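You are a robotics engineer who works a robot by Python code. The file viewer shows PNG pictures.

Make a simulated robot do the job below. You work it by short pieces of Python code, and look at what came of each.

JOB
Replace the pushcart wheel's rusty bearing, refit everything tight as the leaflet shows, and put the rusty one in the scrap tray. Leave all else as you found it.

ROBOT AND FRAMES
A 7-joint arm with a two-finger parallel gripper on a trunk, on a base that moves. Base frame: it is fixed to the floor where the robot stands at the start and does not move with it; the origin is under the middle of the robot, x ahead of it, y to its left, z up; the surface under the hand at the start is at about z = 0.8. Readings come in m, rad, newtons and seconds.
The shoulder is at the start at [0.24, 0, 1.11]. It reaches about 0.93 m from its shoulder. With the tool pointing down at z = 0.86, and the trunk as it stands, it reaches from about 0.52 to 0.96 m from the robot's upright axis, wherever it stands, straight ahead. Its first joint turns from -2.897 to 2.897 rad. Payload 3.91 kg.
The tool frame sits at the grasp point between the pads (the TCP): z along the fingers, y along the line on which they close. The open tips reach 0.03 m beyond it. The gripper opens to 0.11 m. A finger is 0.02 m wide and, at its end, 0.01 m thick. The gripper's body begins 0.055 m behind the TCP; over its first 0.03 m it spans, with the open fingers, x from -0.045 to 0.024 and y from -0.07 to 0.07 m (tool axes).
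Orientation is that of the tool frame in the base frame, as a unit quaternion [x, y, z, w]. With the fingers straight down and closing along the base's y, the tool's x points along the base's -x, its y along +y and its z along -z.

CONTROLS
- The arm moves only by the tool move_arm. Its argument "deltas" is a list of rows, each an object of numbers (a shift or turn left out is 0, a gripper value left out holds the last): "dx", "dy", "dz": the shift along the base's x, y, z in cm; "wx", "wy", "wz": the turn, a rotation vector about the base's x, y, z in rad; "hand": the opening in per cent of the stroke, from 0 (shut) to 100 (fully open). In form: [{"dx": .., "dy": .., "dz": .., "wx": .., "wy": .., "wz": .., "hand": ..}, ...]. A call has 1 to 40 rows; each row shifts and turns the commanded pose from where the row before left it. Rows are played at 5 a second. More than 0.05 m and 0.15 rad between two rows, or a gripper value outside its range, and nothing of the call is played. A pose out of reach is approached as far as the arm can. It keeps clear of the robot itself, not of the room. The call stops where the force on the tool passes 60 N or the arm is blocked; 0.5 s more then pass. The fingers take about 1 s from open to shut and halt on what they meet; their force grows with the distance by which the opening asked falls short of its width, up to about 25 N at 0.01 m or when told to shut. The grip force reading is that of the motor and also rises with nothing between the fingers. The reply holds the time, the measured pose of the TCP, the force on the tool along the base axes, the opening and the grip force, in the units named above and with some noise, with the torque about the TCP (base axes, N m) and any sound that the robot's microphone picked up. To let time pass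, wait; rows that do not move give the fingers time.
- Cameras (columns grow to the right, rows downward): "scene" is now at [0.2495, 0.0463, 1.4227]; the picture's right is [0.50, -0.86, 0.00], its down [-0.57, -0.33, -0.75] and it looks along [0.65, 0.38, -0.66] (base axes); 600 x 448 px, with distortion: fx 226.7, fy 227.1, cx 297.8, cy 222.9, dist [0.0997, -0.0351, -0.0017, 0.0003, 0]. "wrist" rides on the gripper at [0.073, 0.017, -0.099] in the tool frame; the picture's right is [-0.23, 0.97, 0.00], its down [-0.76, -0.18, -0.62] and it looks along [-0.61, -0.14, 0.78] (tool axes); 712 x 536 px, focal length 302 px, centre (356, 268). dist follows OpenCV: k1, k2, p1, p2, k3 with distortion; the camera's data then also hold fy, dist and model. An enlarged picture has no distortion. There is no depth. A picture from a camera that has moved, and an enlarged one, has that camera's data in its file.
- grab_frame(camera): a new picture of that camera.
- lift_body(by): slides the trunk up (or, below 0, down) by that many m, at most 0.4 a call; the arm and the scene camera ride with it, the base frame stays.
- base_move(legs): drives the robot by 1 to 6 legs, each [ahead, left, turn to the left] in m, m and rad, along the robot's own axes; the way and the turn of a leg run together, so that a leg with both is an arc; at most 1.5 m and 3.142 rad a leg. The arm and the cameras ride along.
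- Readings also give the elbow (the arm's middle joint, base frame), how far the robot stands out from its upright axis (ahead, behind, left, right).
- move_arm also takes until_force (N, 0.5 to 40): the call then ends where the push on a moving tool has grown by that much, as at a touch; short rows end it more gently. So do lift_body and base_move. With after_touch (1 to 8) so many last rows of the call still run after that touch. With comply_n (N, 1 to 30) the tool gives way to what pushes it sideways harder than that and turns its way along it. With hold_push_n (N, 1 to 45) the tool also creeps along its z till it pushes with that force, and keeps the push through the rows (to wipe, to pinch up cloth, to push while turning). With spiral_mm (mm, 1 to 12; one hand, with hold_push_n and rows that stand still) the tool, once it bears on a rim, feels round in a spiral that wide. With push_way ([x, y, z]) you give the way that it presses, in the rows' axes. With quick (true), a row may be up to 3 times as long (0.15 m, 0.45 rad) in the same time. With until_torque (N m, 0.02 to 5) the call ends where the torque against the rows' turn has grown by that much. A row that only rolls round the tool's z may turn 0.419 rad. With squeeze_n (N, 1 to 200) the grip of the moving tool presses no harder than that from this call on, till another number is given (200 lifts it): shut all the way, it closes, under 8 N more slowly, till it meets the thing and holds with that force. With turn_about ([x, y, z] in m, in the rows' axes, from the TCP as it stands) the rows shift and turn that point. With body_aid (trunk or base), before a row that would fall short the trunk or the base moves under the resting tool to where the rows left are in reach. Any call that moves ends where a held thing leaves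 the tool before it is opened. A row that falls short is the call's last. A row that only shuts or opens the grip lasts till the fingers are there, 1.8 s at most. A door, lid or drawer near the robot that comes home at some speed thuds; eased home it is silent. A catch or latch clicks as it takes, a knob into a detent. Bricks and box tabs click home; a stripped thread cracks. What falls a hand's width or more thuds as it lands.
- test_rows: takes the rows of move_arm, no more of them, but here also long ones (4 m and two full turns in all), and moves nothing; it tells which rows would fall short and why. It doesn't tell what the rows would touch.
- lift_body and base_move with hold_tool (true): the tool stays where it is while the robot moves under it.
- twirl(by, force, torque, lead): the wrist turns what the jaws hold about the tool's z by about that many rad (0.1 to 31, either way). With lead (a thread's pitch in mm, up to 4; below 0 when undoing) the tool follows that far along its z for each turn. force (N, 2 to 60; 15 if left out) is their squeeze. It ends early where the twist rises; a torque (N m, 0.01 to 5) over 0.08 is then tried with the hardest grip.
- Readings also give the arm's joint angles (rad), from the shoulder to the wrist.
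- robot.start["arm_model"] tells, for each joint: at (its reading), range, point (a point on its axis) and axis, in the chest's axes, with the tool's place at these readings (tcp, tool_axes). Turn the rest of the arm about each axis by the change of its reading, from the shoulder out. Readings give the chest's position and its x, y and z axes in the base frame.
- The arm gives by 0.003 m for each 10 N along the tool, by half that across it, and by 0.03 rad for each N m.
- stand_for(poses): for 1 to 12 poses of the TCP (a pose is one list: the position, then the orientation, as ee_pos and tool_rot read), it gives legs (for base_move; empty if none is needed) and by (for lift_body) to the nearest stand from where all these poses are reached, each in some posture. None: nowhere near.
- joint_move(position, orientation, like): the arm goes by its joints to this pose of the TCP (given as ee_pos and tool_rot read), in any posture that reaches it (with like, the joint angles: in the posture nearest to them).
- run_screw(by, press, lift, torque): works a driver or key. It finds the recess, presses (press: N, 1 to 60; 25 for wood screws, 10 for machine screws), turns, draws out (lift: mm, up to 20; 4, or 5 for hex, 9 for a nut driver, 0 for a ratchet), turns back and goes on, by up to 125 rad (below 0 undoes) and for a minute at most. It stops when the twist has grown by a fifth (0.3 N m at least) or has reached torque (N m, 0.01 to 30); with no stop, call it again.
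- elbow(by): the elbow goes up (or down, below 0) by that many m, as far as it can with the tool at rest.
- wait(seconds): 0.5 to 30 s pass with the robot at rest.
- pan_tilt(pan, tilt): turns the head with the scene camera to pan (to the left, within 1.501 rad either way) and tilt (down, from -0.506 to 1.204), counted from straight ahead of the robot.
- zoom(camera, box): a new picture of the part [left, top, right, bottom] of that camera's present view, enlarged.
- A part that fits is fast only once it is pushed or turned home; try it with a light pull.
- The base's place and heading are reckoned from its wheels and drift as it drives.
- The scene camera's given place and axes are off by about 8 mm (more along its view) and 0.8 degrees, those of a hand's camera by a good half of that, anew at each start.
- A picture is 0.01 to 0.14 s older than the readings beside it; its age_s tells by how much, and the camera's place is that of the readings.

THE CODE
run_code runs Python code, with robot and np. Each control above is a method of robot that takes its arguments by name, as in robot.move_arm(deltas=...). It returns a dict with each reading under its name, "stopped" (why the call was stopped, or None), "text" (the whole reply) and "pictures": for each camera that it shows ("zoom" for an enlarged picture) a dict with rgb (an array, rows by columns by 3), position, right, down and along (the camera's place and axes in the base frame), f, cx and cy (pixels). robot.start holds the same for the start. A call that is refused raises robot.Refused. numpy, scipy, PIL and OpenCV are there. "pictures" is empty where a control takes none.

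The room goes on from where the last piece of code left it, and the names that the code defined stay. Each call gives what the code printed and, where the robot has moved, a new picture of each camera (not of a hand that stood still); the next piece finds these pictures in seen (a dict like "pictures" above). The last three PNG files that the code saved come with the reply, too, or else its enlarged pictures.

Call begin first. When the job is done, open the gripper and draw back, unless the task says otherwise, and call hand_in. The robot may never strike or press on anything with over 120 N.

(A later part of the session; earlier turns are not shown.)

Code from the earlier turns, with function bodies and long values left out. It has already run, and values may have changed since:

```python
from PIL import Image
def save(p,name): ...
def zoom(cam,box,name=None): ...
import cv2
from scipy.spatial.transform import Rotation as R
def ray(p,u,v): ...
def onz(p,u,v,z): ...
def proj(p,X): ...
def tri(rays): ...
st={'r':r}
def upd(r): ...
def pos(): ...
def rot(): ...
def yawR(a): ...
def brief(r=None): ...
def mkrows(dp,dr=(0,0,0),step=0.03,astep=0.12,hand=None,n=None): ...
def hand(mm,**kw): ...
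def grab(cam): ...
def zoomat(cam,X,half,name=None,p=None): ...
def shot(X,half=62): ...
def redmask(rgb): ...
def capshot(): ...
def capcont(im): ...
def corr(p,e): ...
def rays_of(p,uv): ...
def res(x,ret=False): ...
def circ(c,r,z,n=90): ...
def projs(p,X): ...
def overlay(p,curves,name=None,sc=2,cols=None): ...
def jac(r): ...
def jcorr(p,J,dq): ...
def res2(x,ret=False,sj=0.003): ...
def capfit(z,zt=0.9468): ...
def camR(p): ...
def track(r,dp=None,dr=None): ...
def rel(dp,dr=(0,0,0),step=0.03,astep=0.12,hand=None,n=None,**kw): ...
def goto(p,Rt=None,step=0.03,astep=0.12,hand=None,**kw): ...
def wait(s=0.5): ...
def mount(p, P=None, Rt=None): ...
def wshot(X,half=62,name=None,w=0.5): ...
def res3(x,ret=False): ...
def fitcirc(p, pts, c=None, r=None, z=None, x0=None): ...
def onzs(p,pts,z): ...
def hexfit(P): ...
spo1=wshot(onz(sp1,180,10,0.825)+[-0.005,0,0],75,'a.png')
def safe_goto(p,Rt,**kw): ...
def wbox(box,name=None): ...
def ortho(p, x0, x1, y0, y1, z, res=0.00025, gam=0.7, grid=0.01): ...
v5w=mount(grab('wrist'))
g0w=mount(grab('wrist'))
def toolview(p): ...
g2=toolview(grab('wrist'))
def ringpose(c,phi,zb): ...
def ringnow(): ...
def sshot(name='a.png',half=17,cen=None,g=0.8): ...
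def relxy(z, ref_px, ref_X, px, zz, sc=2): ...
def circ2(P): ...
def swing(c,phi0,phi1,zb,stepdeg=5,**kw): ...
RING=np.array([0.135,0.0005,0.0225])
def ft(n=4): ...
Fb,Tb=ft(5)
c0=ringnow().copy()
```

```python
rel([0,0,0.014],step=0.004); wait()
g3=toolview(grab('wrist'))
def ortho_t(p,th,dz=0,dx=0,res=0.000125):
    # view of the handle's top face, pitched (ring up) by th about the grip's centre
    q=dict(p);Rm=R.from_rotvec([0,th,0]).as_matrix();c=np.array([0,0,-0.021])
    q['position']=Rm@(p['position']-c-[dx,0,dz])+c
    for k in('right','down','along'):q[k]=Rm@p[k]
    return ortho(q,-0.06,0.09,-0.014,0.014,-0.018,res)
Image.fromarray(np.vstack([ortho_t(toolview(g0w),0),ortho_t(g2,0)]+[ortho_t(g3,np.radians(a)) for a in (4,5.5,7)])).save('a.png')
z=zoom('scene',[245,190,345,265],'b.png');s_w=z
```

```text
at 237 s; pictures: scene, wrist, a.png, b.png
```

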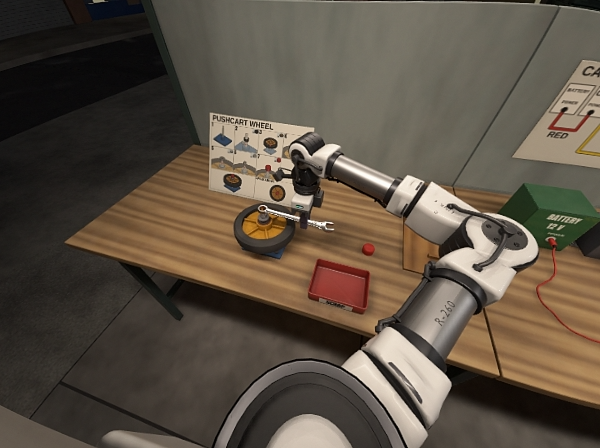

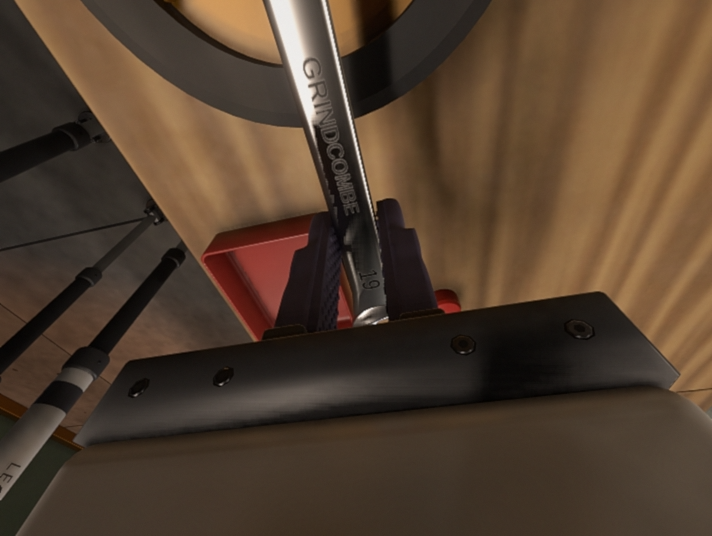

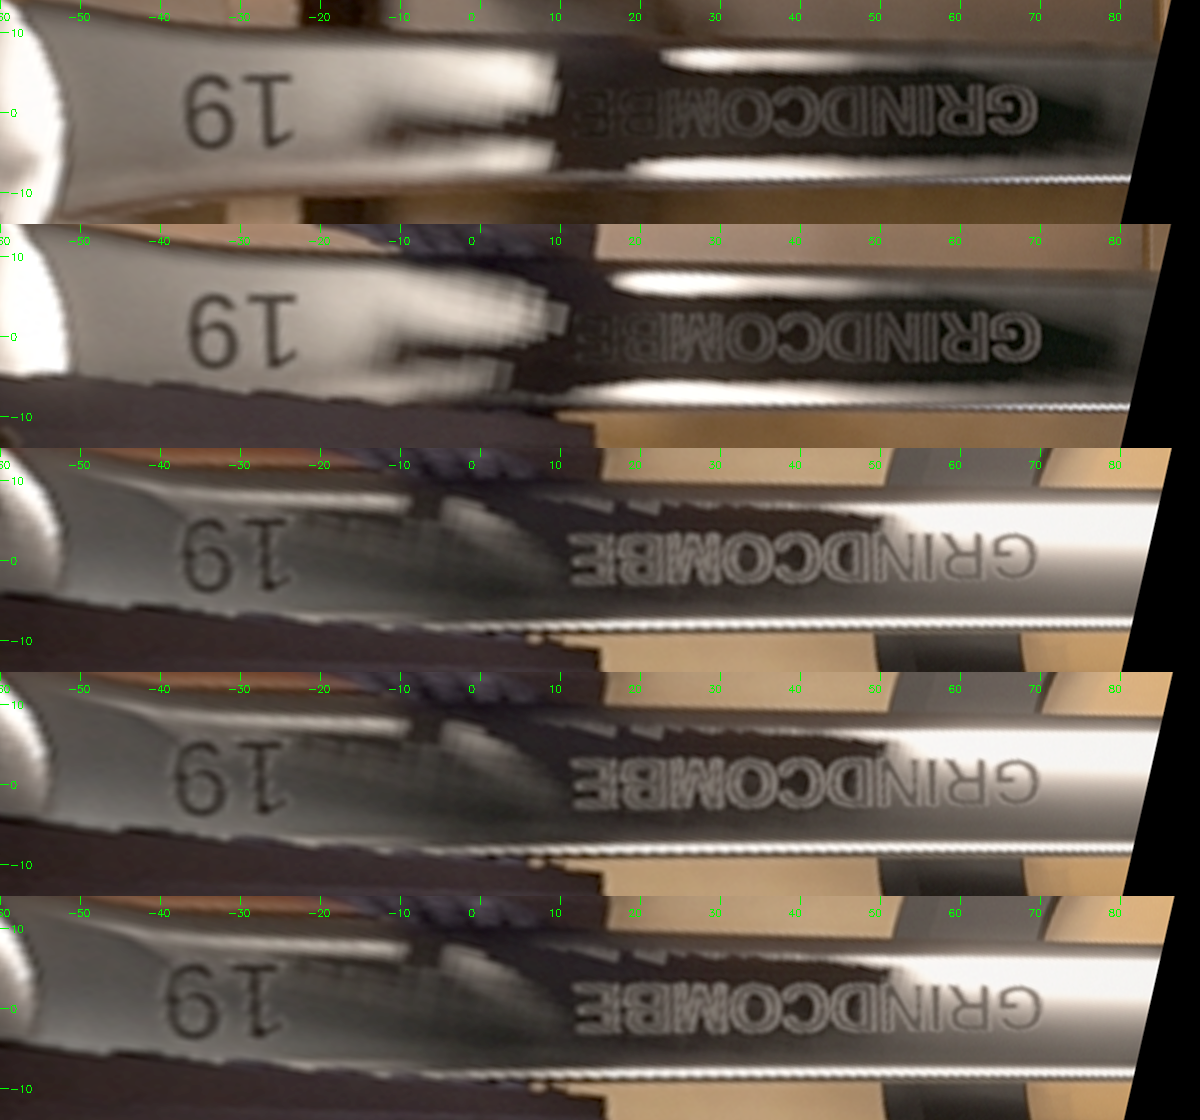

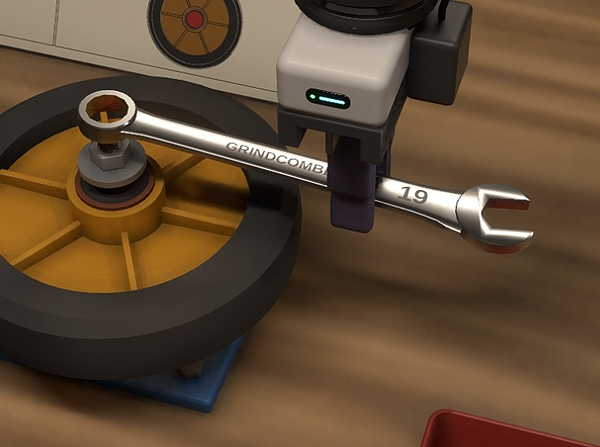

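```python
sp={'th':np.radians(4.8),'L':0.1345,'y':0.0005}
def setring():
    global RING
    th=sp['th'];RING=np.array([sp['L']*np.cos(th)+0.0043*np.sin(th),sp['y'],0.019+0.0043*np.cos(th)-sp['L']*np.sin(th)])
def ringpose(c,phi,zb,extra=0):
    Rt=yawR(np.radians(phi)-np.pi)*R.from_rotvec([0,-sp['th']-extra,0]); return np.array([c[0],c[1],zb])-Rt.apply(RING),Rt
setring(); print(ringnow())
cR=np.array([0.8210,0.5432])
goto(*ringpose(cR,86.5,0.950)); goto(*ringpose(cR,86.5,0.940),step=0.002); 
Fb,Tb=ft(5);print(Fb,Tb); s_a=sshot('a.png')
for i in range(6):
    rel([0,0,-0.0008]);F,T=ft(3);print(ringnow(),F-Fb,T-Tb)
    if (T-Tb)[0]>0.05: break
s_b=sshot('b.png')
```

```text
[0.8218 0.5427 0.949 ]
[ 0.182  0.17  -1.586] [-0.038 -0.008  0.014]
[0.8212 0.5431 0.9395] [ 0.0113 -0.09   -0.1673] [-0.0087  0.0247 -0.004 ]
[0.8212 0.5431 0.9387] [-0.2553 -0.0133 -0.124 ] [-0.002   0.0047  0.0027]
[0.8212 0.5431 0.9379] [-0.012  -0.2    -0.3207] [-0.002   0.0047 -0.0107]
[0.8212 0.5431 0.9371] [-0.3253 -0.27    0.1393] [ 0.028 -0.012 -0.024]
[0.8212 0.5431 0.9363] [-0.192  -0.15    0.4393] [ 0.1013  0.0147 -0.0173]
at 251 s; pictures: scene, wrist, a.png, b.png
```

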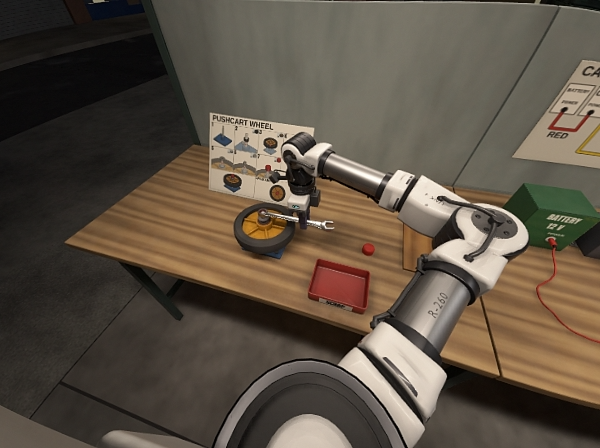

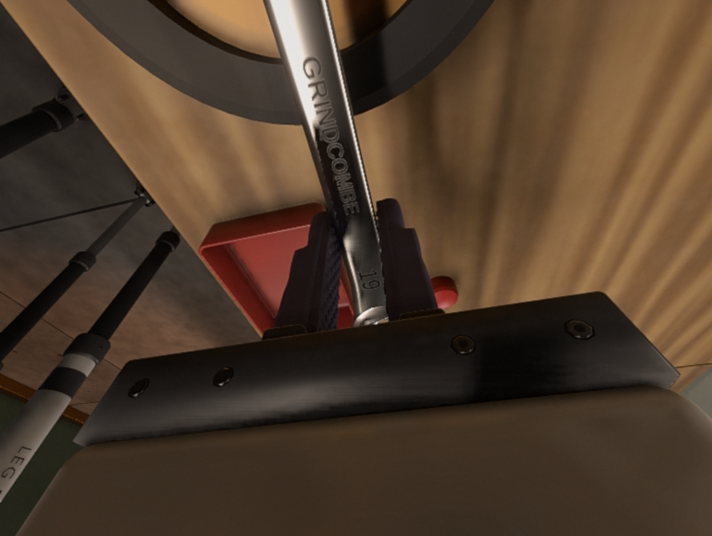

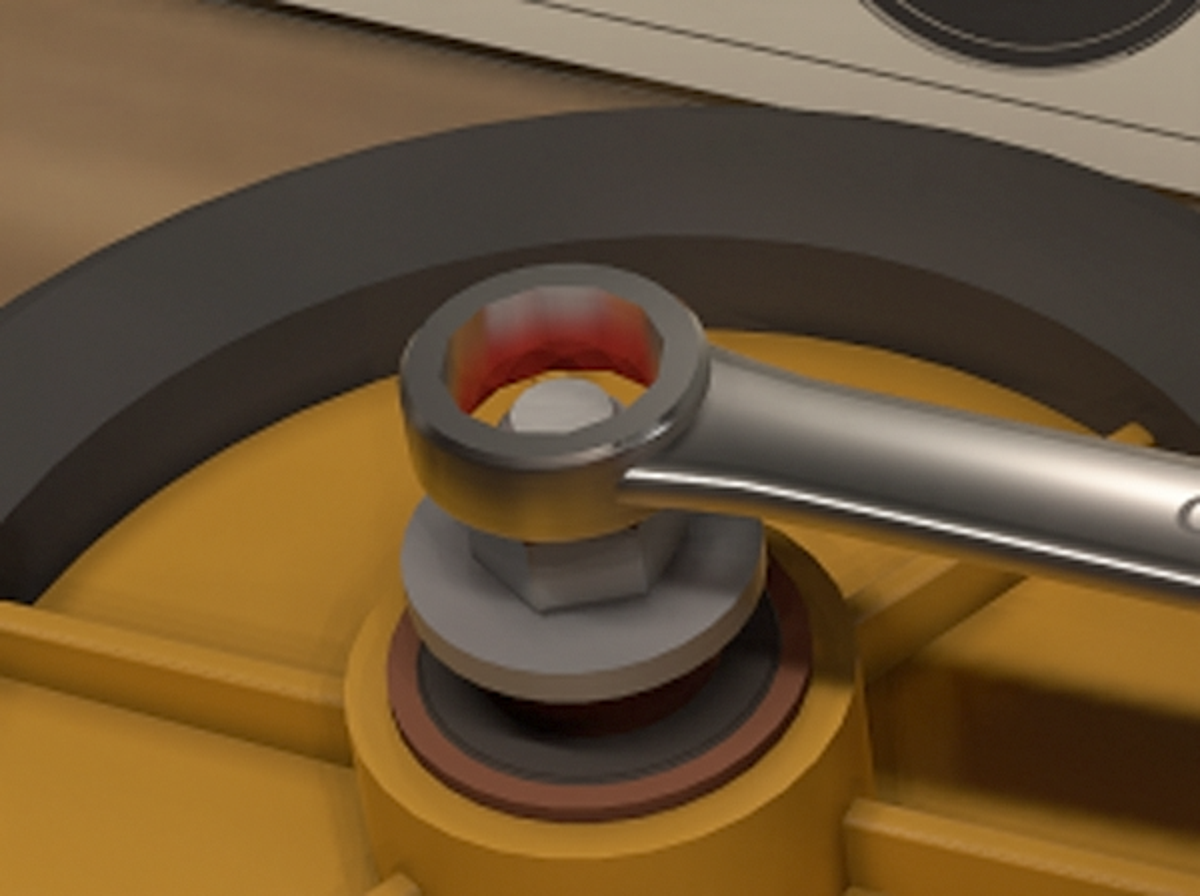

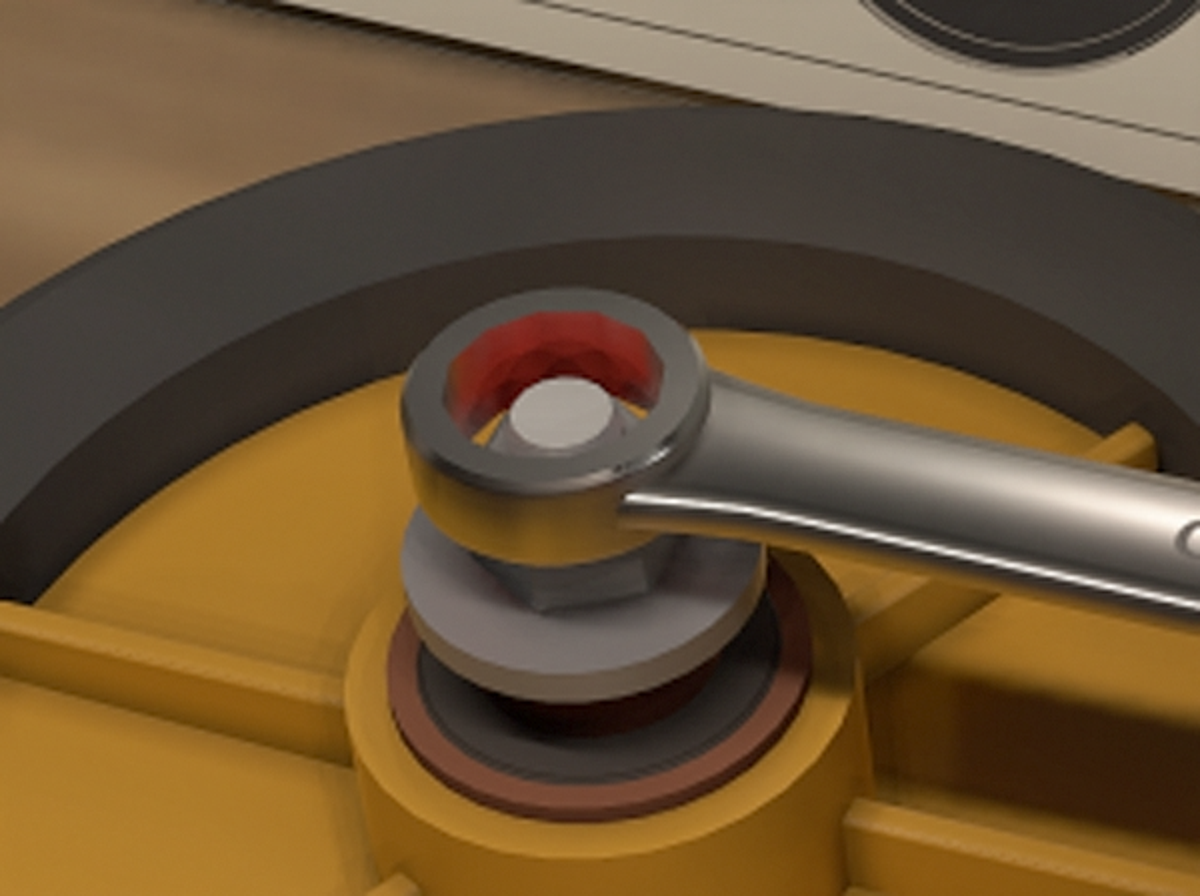

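```python
def gm(z):
    f=cv2.GaussianBlur(np.log(z['rgb'].astype(np.float32)+12),(0,0),1.0)
    g=np.sqrt((cv2.Sobel(f,cv2.CV_32F,1,0)**2+cv2.Sobel(f,cv2.CV_32F,0,1)**2).sum(2))
    return np.minimum(g,0.8)
def match(z,ref,box,S=45,mask=None):
    x0,y0,x1,y1=box;T=gm(ref)[y0:y1,x0:x1];I=gm(z)[max(0,y0-S):y1+S,x0-S:x1+S]
    m=cv2.matchTemplate(I,T,cv2.TM_CCOEFF_NORMED,mask=mask);_,mx,_,(u,v)=cv2.minMaxLoc(m)
    du=dv=0
    if 0<u<m.shape[1]-1 and 0<v<m.shape[0]-1:
        du=0.5*(m[v,u-1]-m[v,u+1])/(m[v,u-1]-2*m[v,u]+m[v,u+1]);dv=0.5*(m[v-1,u]-m[v+1,u])/(m[v-1,u]-2*m[v,u]+m[v+1,u])
    return np.array([u+du-S,v+dv-min(S,y0)])*2,mx
REF=s_b
def ringpx(z):
    a,m1=match(z,REF,(198,140,340,250)); b,m2=match(z,REF,(170,335,440,400),S=40)
    return np.round(np.array([554,386])+a-b,1),round(m1,2)
def probe(n=2):
    F,T=ft(n);z=sshot(None);print(np.round(ringnow()*1000,1),np.round(F-Fb,1),np.round(T-Tb,2),ringpx(z));return F-Fb,T-Tb,z
def rock(deg,**kw):
    c=ringnow();Rz=R.from_rotvec([0,0,np.radians(deg)]);P=c+Rz.apply(st['p']-c)
    return rel(P-st['p'],[0,0,np.radians(deg)],astep=0.02,**kw)
rel([-0.0002,-0.0005,0]);probe()
for a in (2,2,-2,-2,-2,-2,2,2):
    rock(a);print(a,end=' ');F,T,z=probe()
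s_b=sshot('a.png')
```

```text
[821.  542.6 936.3] [-0.3 -0.1  0.8] [ 0.07 -0.02 -0.01] (array([553.3, 390.6]), 0.84)
2 [820.7 542.7 936.3] [-0.  -0.2 -0.2] [ 0.02  0.   -0.01] (array([555.1, 389.9]), 0.86)
2 [821.  542.6 936.3] [-0.  -0.2 -0.1] [ 0.06 -0.   -0.01] (array([558.5, 389.7]), 0.83)
-2 [821.2 542.8 936.1] [-0.3 -0.4  0.5] [ 0.08 -0.   -0.  ] (array([555. , 391.8]), 0.8)
-2 [821.  542.9 936.1] [-0.4 -0.1  0. ] [ 0.02 -0.01 -0.03] (array([555.9, 389.3]), 0.88)
-2 [821.2 542.8 936.5] [-0.  -0.2 -0.1] [-0.01  0.02 -0.01] (array([558.8, 390.3]), 0.79)
-2 [821.1 543.3 936.5] [-0.3 -0.2 -0. ] [-0.    0.02 -0.02] (array([555., 390.]), 0.82)
2 [821.4 543.2 936.4] [-0.  -0.2 -0.2] [ 0.06 -0.01 -0.03] (array([555.4, 392.5]), 0.77)
2 [821.2 543.1 936.3] [ 0.2  0.2 -0.1] [-0.01 -0.02 -0.01] (array([553.3, 391.9]), 0.8)
at 267 s; pictures: scene, wrist, a.png
```

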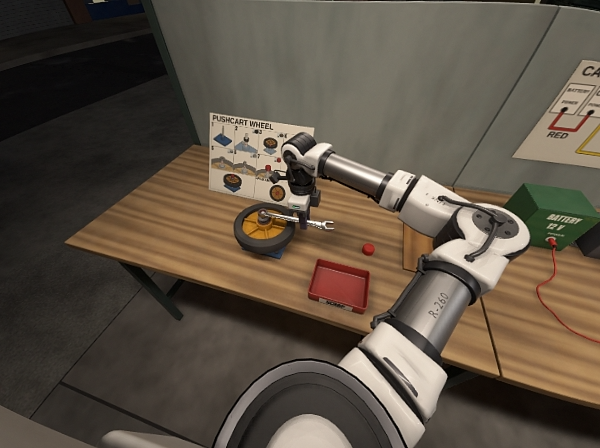

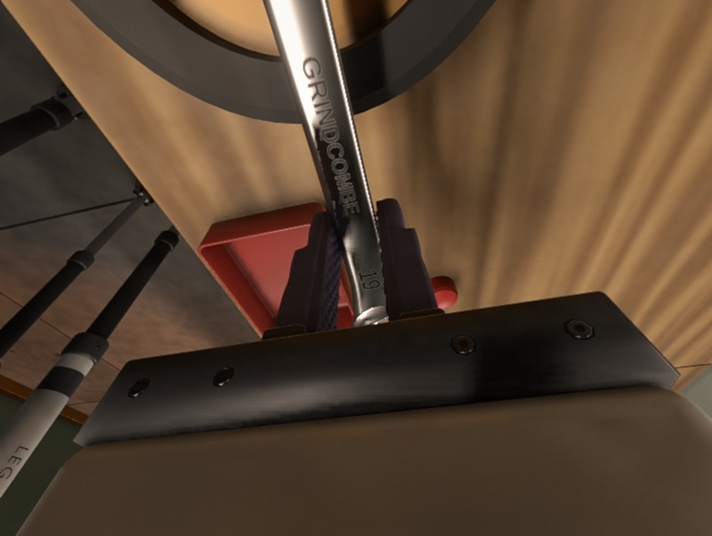

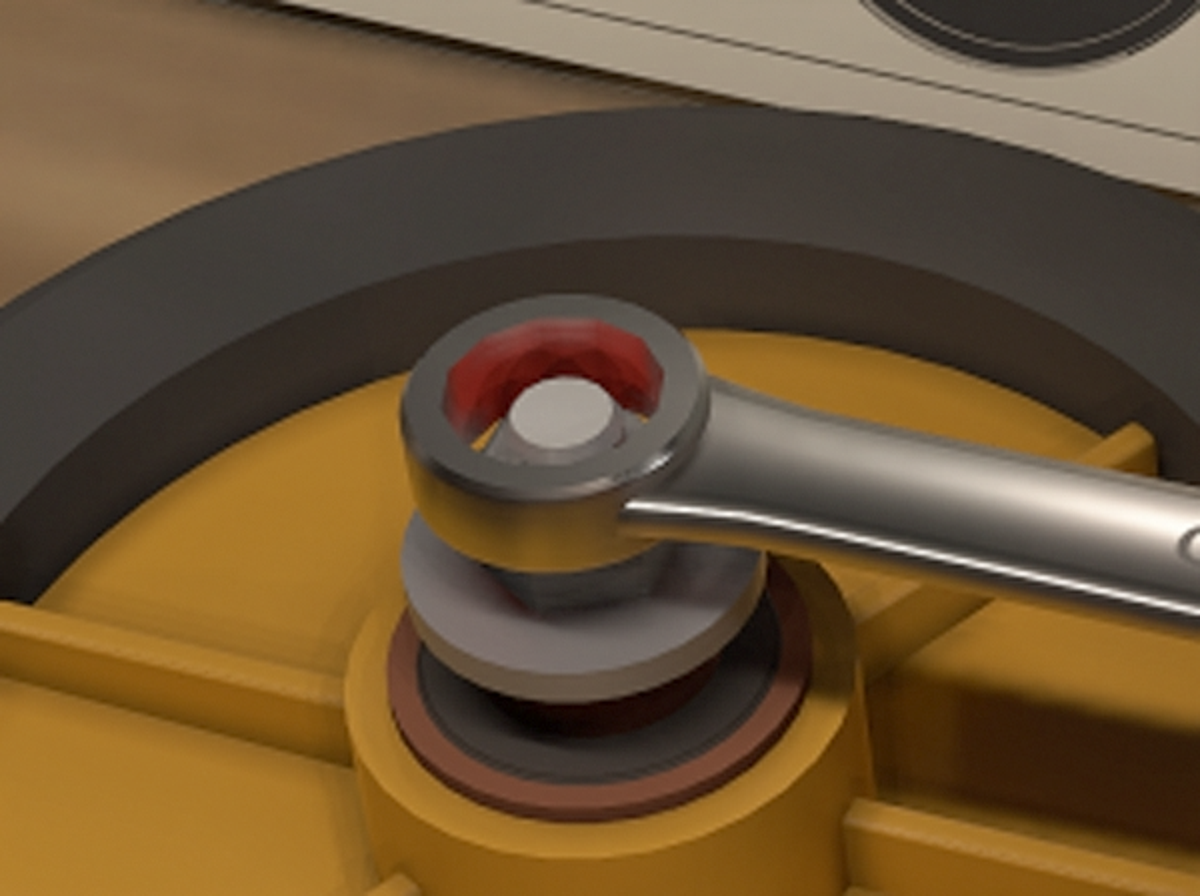

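```python
rel([0.0002,-0.0005,0]);probe()
for i in range(4):
    rel([0,0,-0.0007]);F,T,z=probe()
    if T[0]>0.08 and i>0: break
s_b=sshot('a.png')
```

```text
[821.4 542.6 936.3] [-0.4 -0.1 -0.4] [-0.   -0.01  0.01] (array([565.1, 393.1]), 0.74)
[821.4 542.6 935.6] [-0.3 -0.   0.8] [ 0.1 -0.  -0. ] (array([565.2, 393.2]), 0.74)
[821.4 542.6 934.9] [-0.2 -0.2  0.5] [ 0.09  0.01 -0.02] (array([565.2, 393.1]), 0.73)
at 271 s; pictures: scene, wrist, a.png
```

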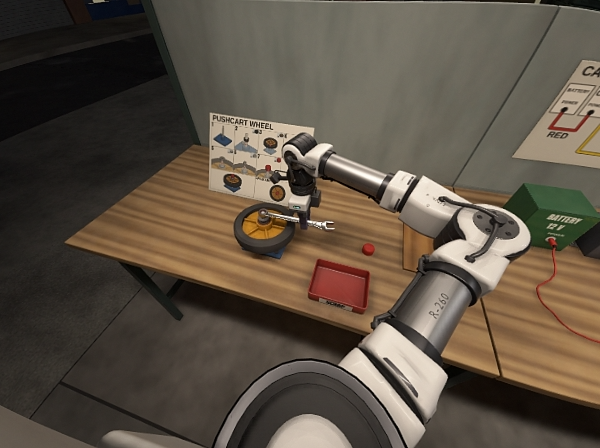

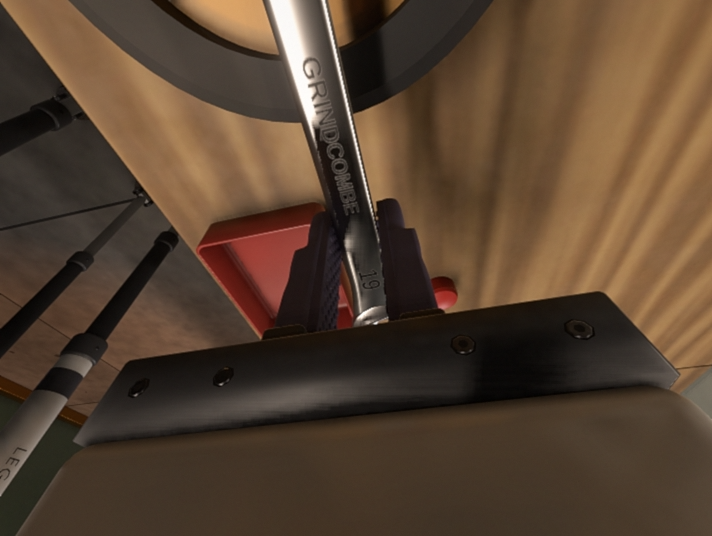

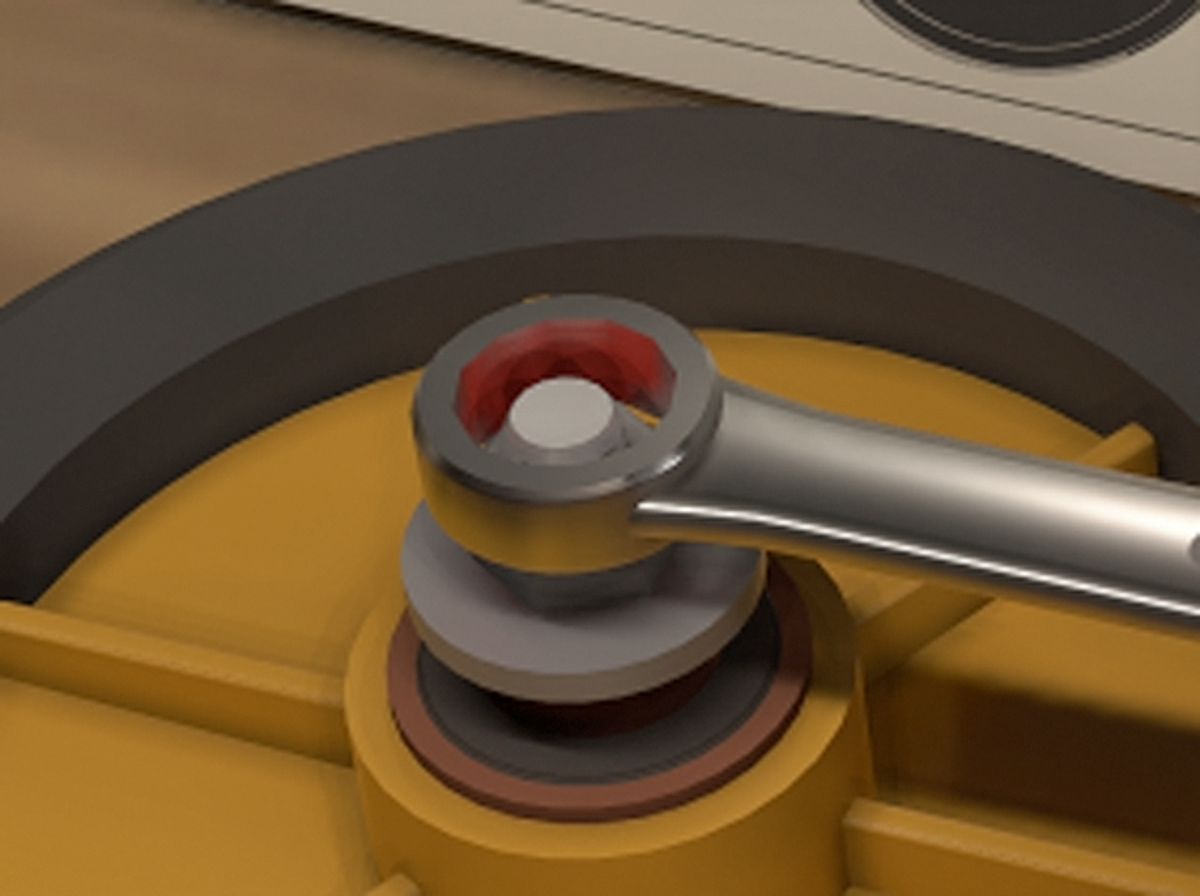

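```python
sp['th']+=0.0017/0.135; setring(); print(ringnow())
rel([0,0,0.002])
cR=np.array([0.8214,0.5430])
goto(*ringpose(cR,86.5,0.939)); swing(cR,86.5,116.5,0.939); 
Fb,Tb=ft(5);print(Fb,Tb); probe(1); s_a=sshot('a.png')
def servo(target,tol=2.5,n=6):
    for i in range(n):
        wait(0.5);z=sshot(None);p,m=ringpx(z);e=np.array(target)-p
        print('  px',p,m)
        if np.abs(e).max()<tol: break
        a=onzs(z,np.array([p,target])/2,0.949); rel(0.8*(a[1]-a[0]))
    return p
```

```text
[0.8214 0.5426 0.9366]
[ 0.754  0.488 -1.144] [ 0.036 -0.012 -0.114]
[821.4 543.1 938.9] [ 0.  -0.4  0.3] [ 0.01 -0.02  0.03] (array([549.4, 392.1]), 0.67)
at 277 s; pictures: scene, wrist, a.png
```

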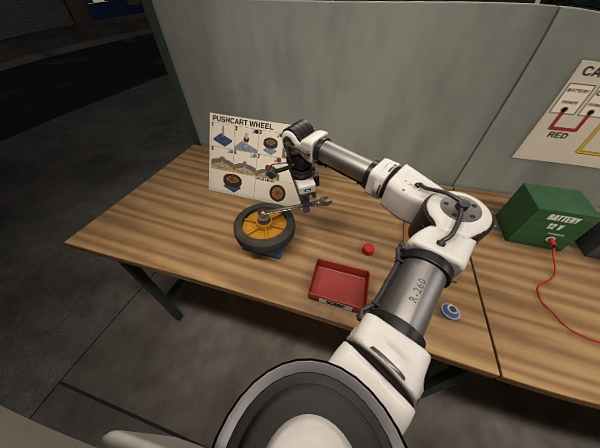

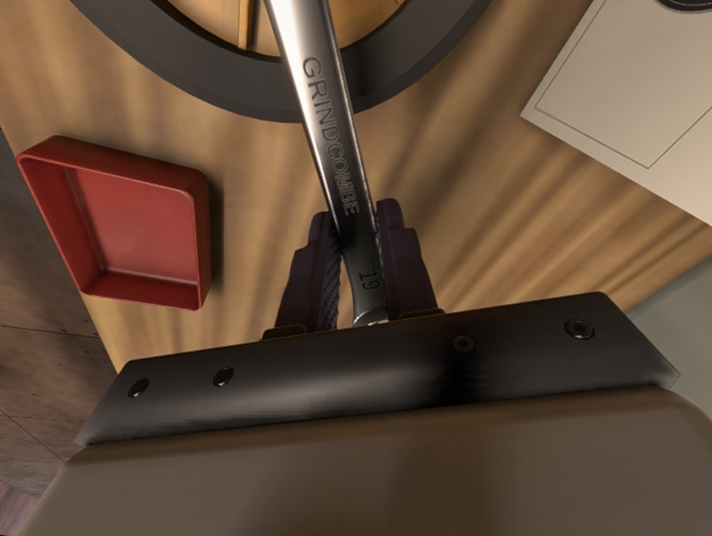

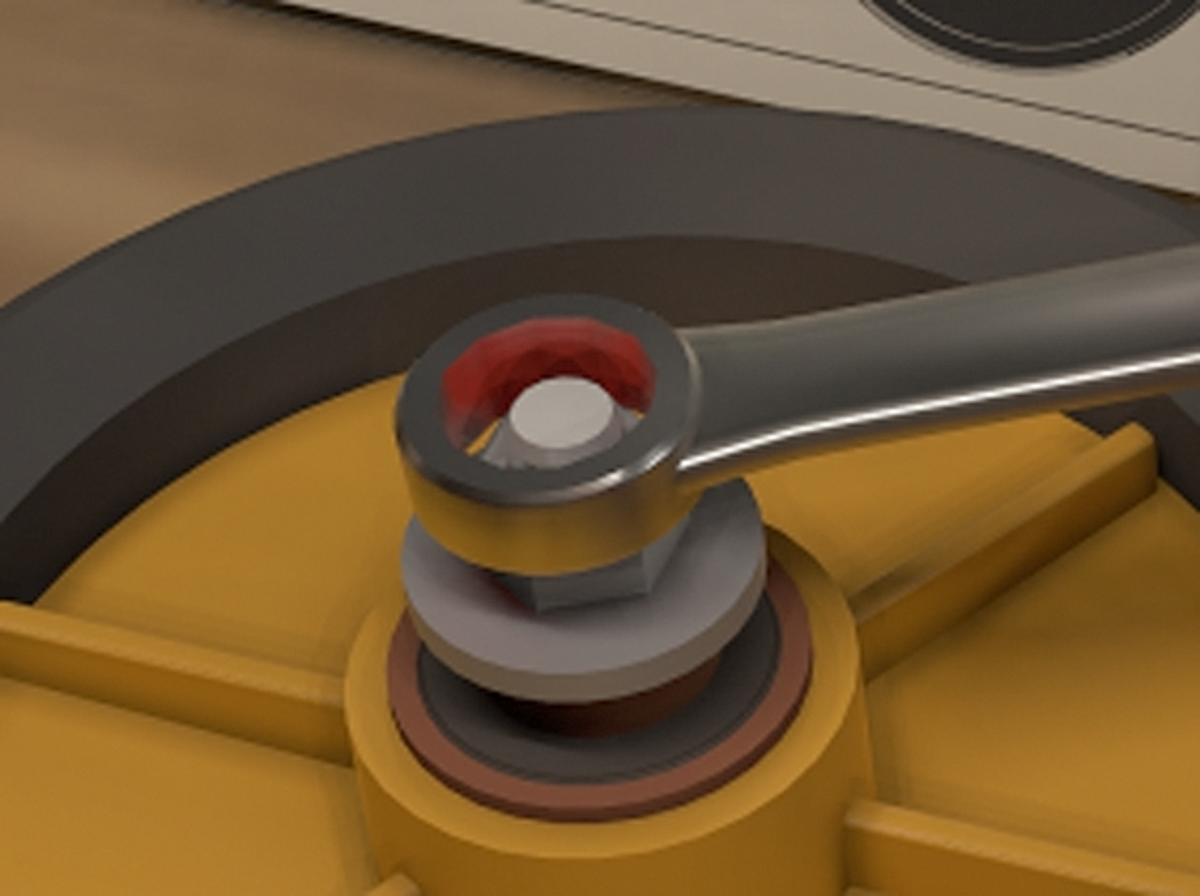

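```python
Fb=np.array([0.05,0.0,-1.6])
def Tgrav():
    d=ringnow()-st['p'];d[2]=0;d/=np.linalg.norm(d);return np.cross(d*0.025,[0,0,-1.6])
def probe(n=2):
    F,T=ft(n);z=sshot(None);T=T-Tgrav();F=F-Fb
    d=ringnow()-st['p'];d[2]=0;L=np.linalg.norm(d);d/=L;t=np.array([-d[1],d[0],0])
    up=-(T@t)/L
    print(np.round(ringnow()*1000,1),'F',np.round(F,1),'ring up %.2f side %.2f'%(up,T[2]/L),ringpx(z));return up,F,z
probe()
rel([0.0009,-0.0003,0]);probe()
rel([0.0003,-0.0003,0]);probe()
for i in range(3):
    rel([0,0,-0.0007]);up,F,z=probe()
s_b=sshot('a.png')
```

```text
[821.4 543.1 938.9] F [0.7 0.4 0.7] ring up 0.57 side -0.60 (array([549.4, 392.1]), 0.67)
[822.3 542.8 938.9] F [0.2 0.1 0.4] ring up 0.72 side -0.34 (array([557.5, 390.2]), 0.7)
[822.6 542.5 938.9] F [ 0.2  0.  -0.1] ring up 0.23 side -0.11 (array([567.8, 390.6]), 0.63)
[822.6 542.5 938.2] F [-0.3  0.1  0.7] ring up 0.87 side -0.11 (array([567.8, 390.7]), 0.64)
[822.6 542.5 937.5] F [ 0.  -0.4  0.5] ring up 0.94 side 0.15 (array([567.6, 390.7]), 0.65)
[822.6 542.5 936.8] F [ 0.2 -0.3  1. ] ring up 0.69 side -0.04 (array([567.6, 390.9]), 0.66)
at 285 s; pictures: scene, wrist, a.png
```

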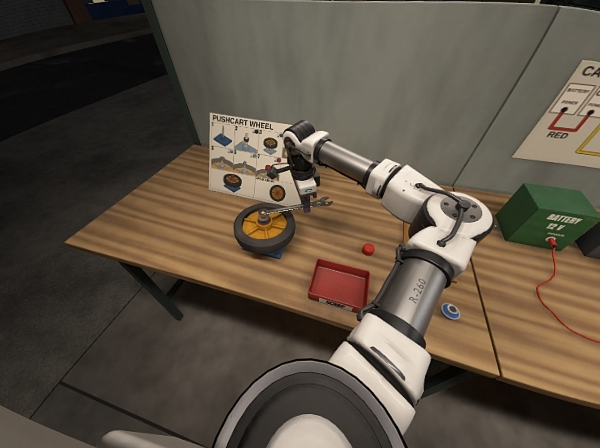

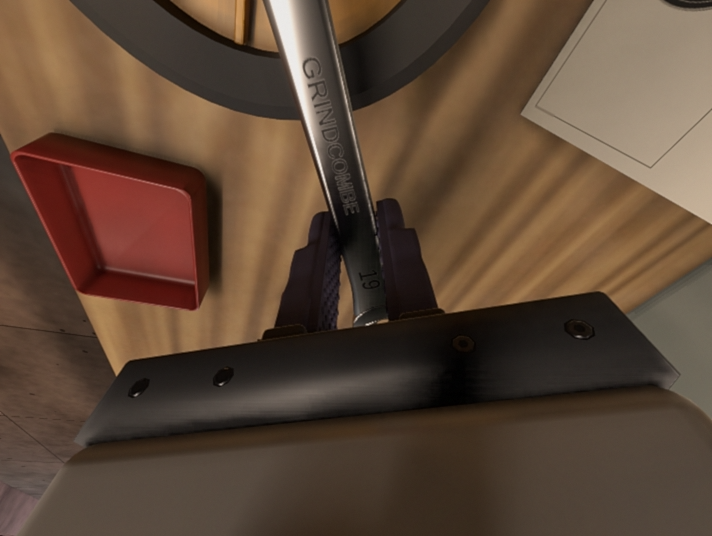

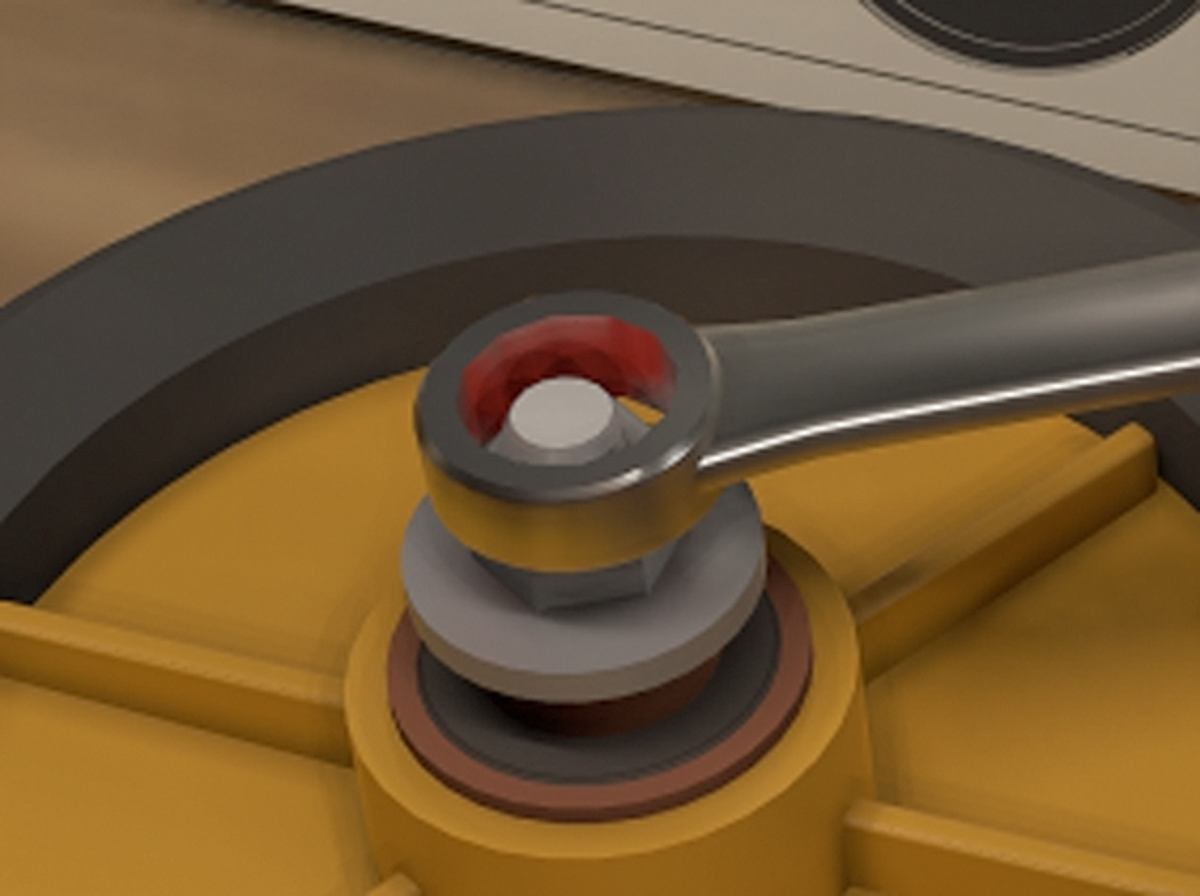

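```python
sp['th']+=0.002/0.135; setring()
for zz in (0.825,0.828):
    A=onzs(spo1,[(224,156),(322,337),(369,68),(458,262),(410,342)],zz)
    d1=(A[0]-A[1]);d1/=np.linalg.norm(d1);d2=(A[2]-A[3]);d2/=np.linalg.norm(d2);n_=np.array([-d1[1],d1[0],0])
    print(A*1000,np.degrees(np.arctan2(d1[1],d1[0])),np.degrees(np.arctan2(d2[1],d2[0])),(A[2]-A[0])@n_,(A[3]-A[1])@n_)
rel([0,0,0.002]);probe()
Image.fromarray(ortho(spo1,0.80,0.88,-0.045,0.02,0.827,0.0001,grid=0.005)).save('a.png')
```

```text
[[822.7824 -27.0775 825.    ]
 [842.3776 -23.289  825.    ]
 [818.9048  -7.4879 825.    ]
 [838.6278  -4.042  825.    ]
 [845.2879 -12.7892 825.    ]] -169.05751860441765 -170.08957727378336 -0.01996951653864925 -0.019608889144829767
[[822.8459 -26.1656 828.    ]
 [842.1553 -22.4324 828.    ]
 [819.025   -6.8617 828.    ]
 [838.4602  -3.4661 828.    ]
 [845.0231 -12.0857 828.    ]] -169.05751860441762 -170.08957727378336 -0.01967820255470262 -0.01932283596940647
[822.6 542.5 940.8] F [ 0.1  0.1 -0. ] ring up 0.05 side -0.30 (array([566.2, 384.3]), 0.68)
at 287 s; pictures: scene, wrist, a.png
```

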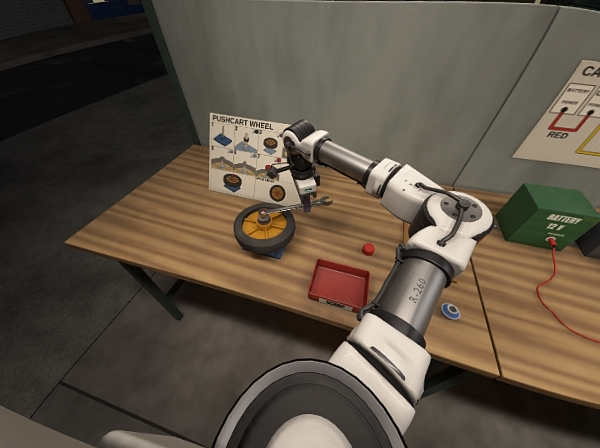

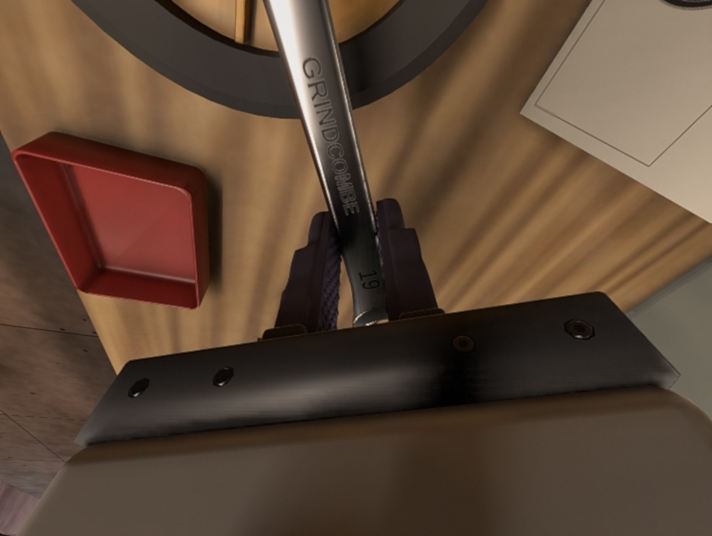

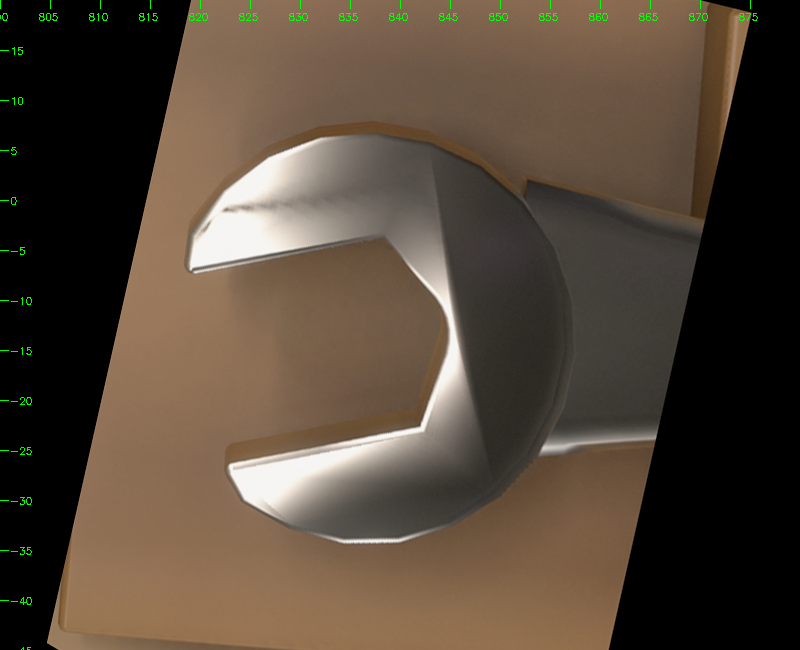

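```python
print(np.degrees(sp['th']))
rel([0,0,0.06],step=0.01)
P,Rt=ringpose([1.0391,-0.0274],-5.0,0.99); safe_goto(P,Rt)
P,Rt=ringpose([1.0391,-0.0274],-5.0,0.83); safe_goto(P,Rt); brief()
r=rel([0,0,-0.02],step=0.001,until_force=3); brief(); print(ringnow())
hand(40); wait(0.5); rel([0,0,0.05],step=0.01); 
safe_goto([0.93,-0.018,0.91],yawR(np.radians(-185))); wait(); v6w=mount(grab('wrist'))
Image.fromarray(np.vstack([ortho(p,0.79,1.07,-0.06,0.03,0.826,0.0002) for p in (v5w,v6w)])).save('a.png')
print(st['r']['joint angles'],st['r']['elbow'])
print(robot.test_rows(deltas=[dict(dx=2.5,wz=np.pi/2),dict(wz=np.pi/2),dict(dz=-7)])['text'])
```

```text
6.3703287718400325
pos [ 0.9072 -0.0165  0.8537] rv [ 0.1649 -0.0092  3.0471] F [0.2, -0.1, -0.2] T [0.02, -0.06, 0.01] gap 0.0196 grip 24.7 stop None
STOP stopped in row 17: the force on the tool changed by as much as was asked; the commanded pose now lies on the row's line, as far along as the tool got
pos [ 0.9085 -0.0173  0.839 ] rv [ 0.1648 -0.0092  3.0451] F [-0.1, 0.9, 0.4] T [-0.01, -0.02, 0.02] gap 0.0196 grip 25.2 stop stopped in row 17: the force on the tool changed by as much as was asked; the commanded pose now lies on the row's line, as far along as the tool got
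[ 1.0404 -0.03    0.8162]
[0.97, 1.635, -1.676, 0.948, -1.461, 1.524, 0.051] [0.5675, 0.0298, 1.1277]
would fall short: row 2, 3 (row 2: joint 7 at its end (1 is at the shoulder); short by 0.001 m and 0.14 rad; another posture of the arm reaches the last pose; with body_aid the robot looks for a place from which the rows are in reach)
at 302 s; pictures: scene, wrist, a.png
```

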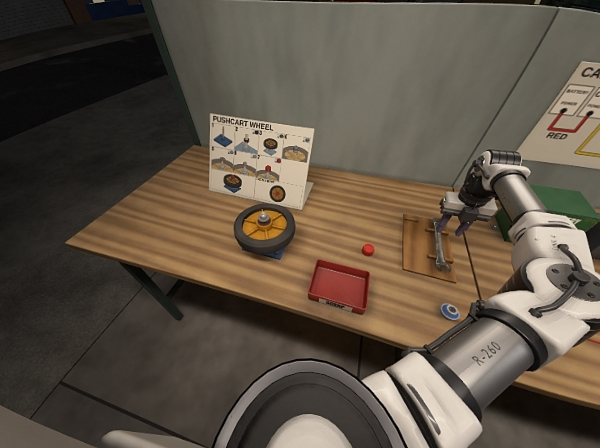

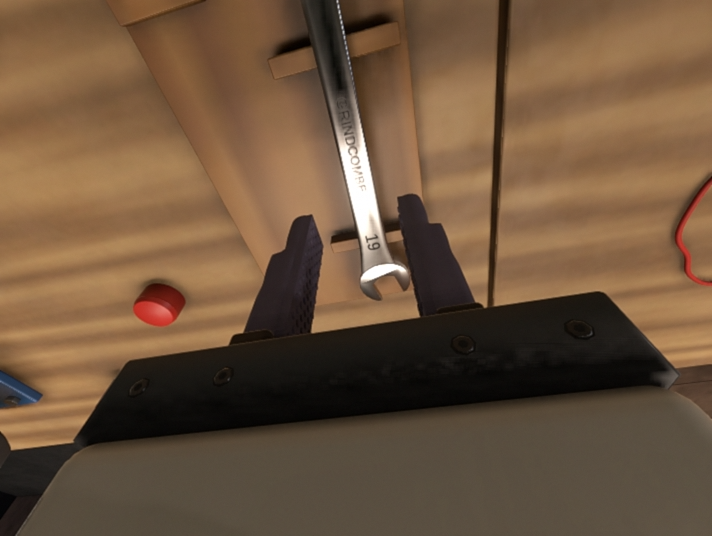

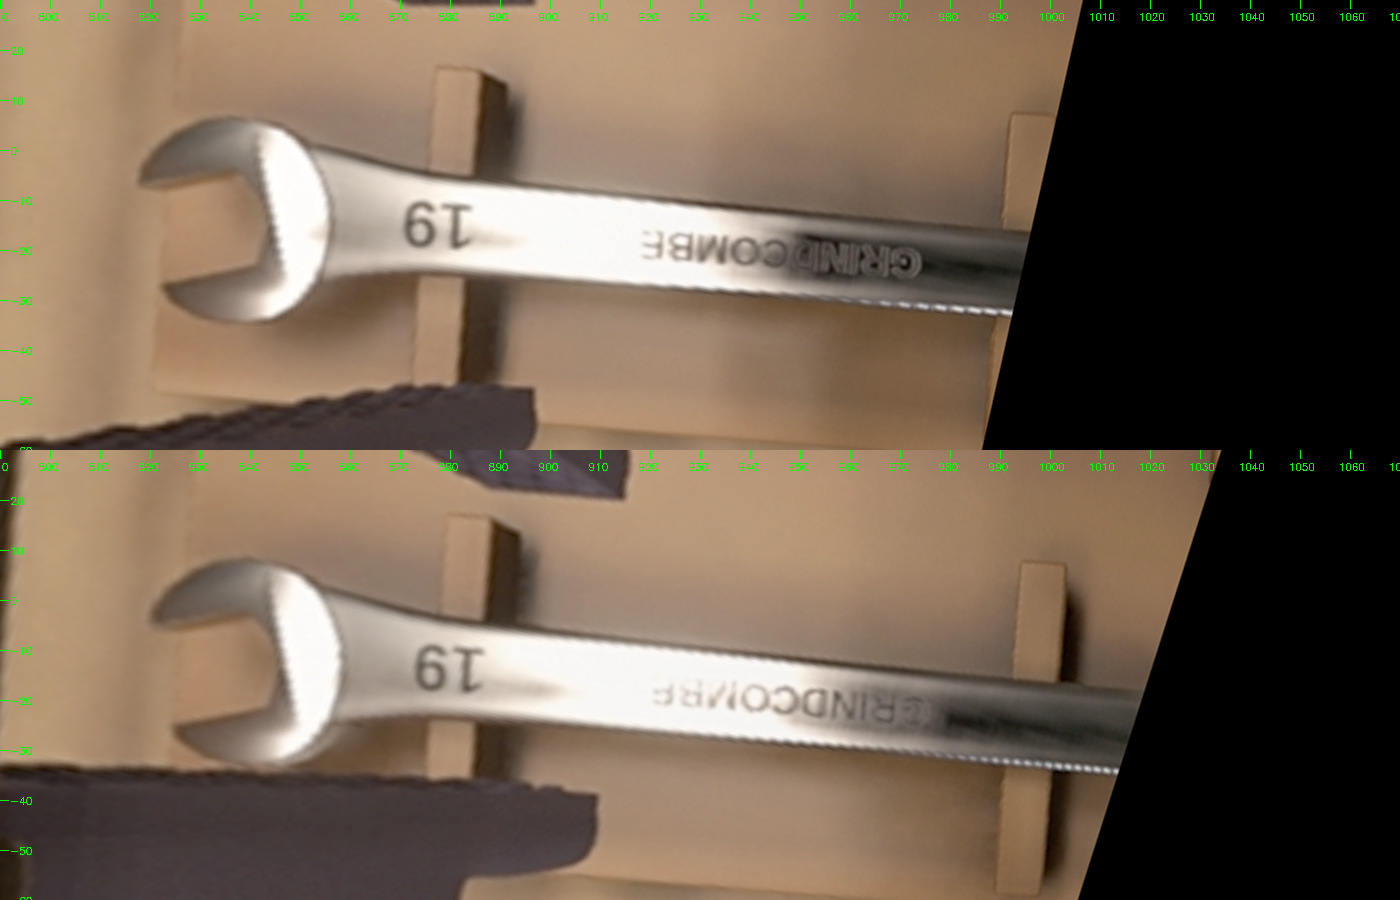

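```python
safe_goto([0.90,0.0,1.0],yawR(np.radians(-150))); safe_goto([0.88,0.17,1.0],yawR(np.radians(-60)))
r=track(robot.base_move(legs=[[0.02,-0.16,0]])); print(r['text'])
print(robot.test_rows(deltas=mkrows(np.array([0.955,-0.02,0.90])-st['p'],[0,0,np.radians(55)],n=3)+[dict(dz=-6)])['text'])
```

```text
time_s: 309.1
ee_pos: [0.8965, 0.0084, 0.9996]
tool_rot: [0.499, 0.866, -0.002, 0.002]
ft_force: [0.0, 0.7, 0.0]
ft_torque: [0.02, 0.0, -0.02]
finger_gap: 0.0395
grasp_force: 0.2
joint angles: [1.035, 1.731, -1.492, 1.555, -1.414, 1.651, -1.571]
elbow: [0.5673, -0.1413, 1.1703]
trunk travel left (down, up): [-0.625, 0.058]
robot x, y, heading: [0.1166, 0.1465, -0.01]
stands out: [0.839, 0.34, 0.34, 0.355]
chest position: [0.2582, 0.1477, 1.1108]
chest axes: [[1.0, -0.0069, 0.0], [0.0069, 1.0, -0.0005], [0.0, 0.0005, 1.0]]
head pan, tilt: [0.251, 0.799]
every row is in reach
at 309 s; pictures: scene, wrist
```

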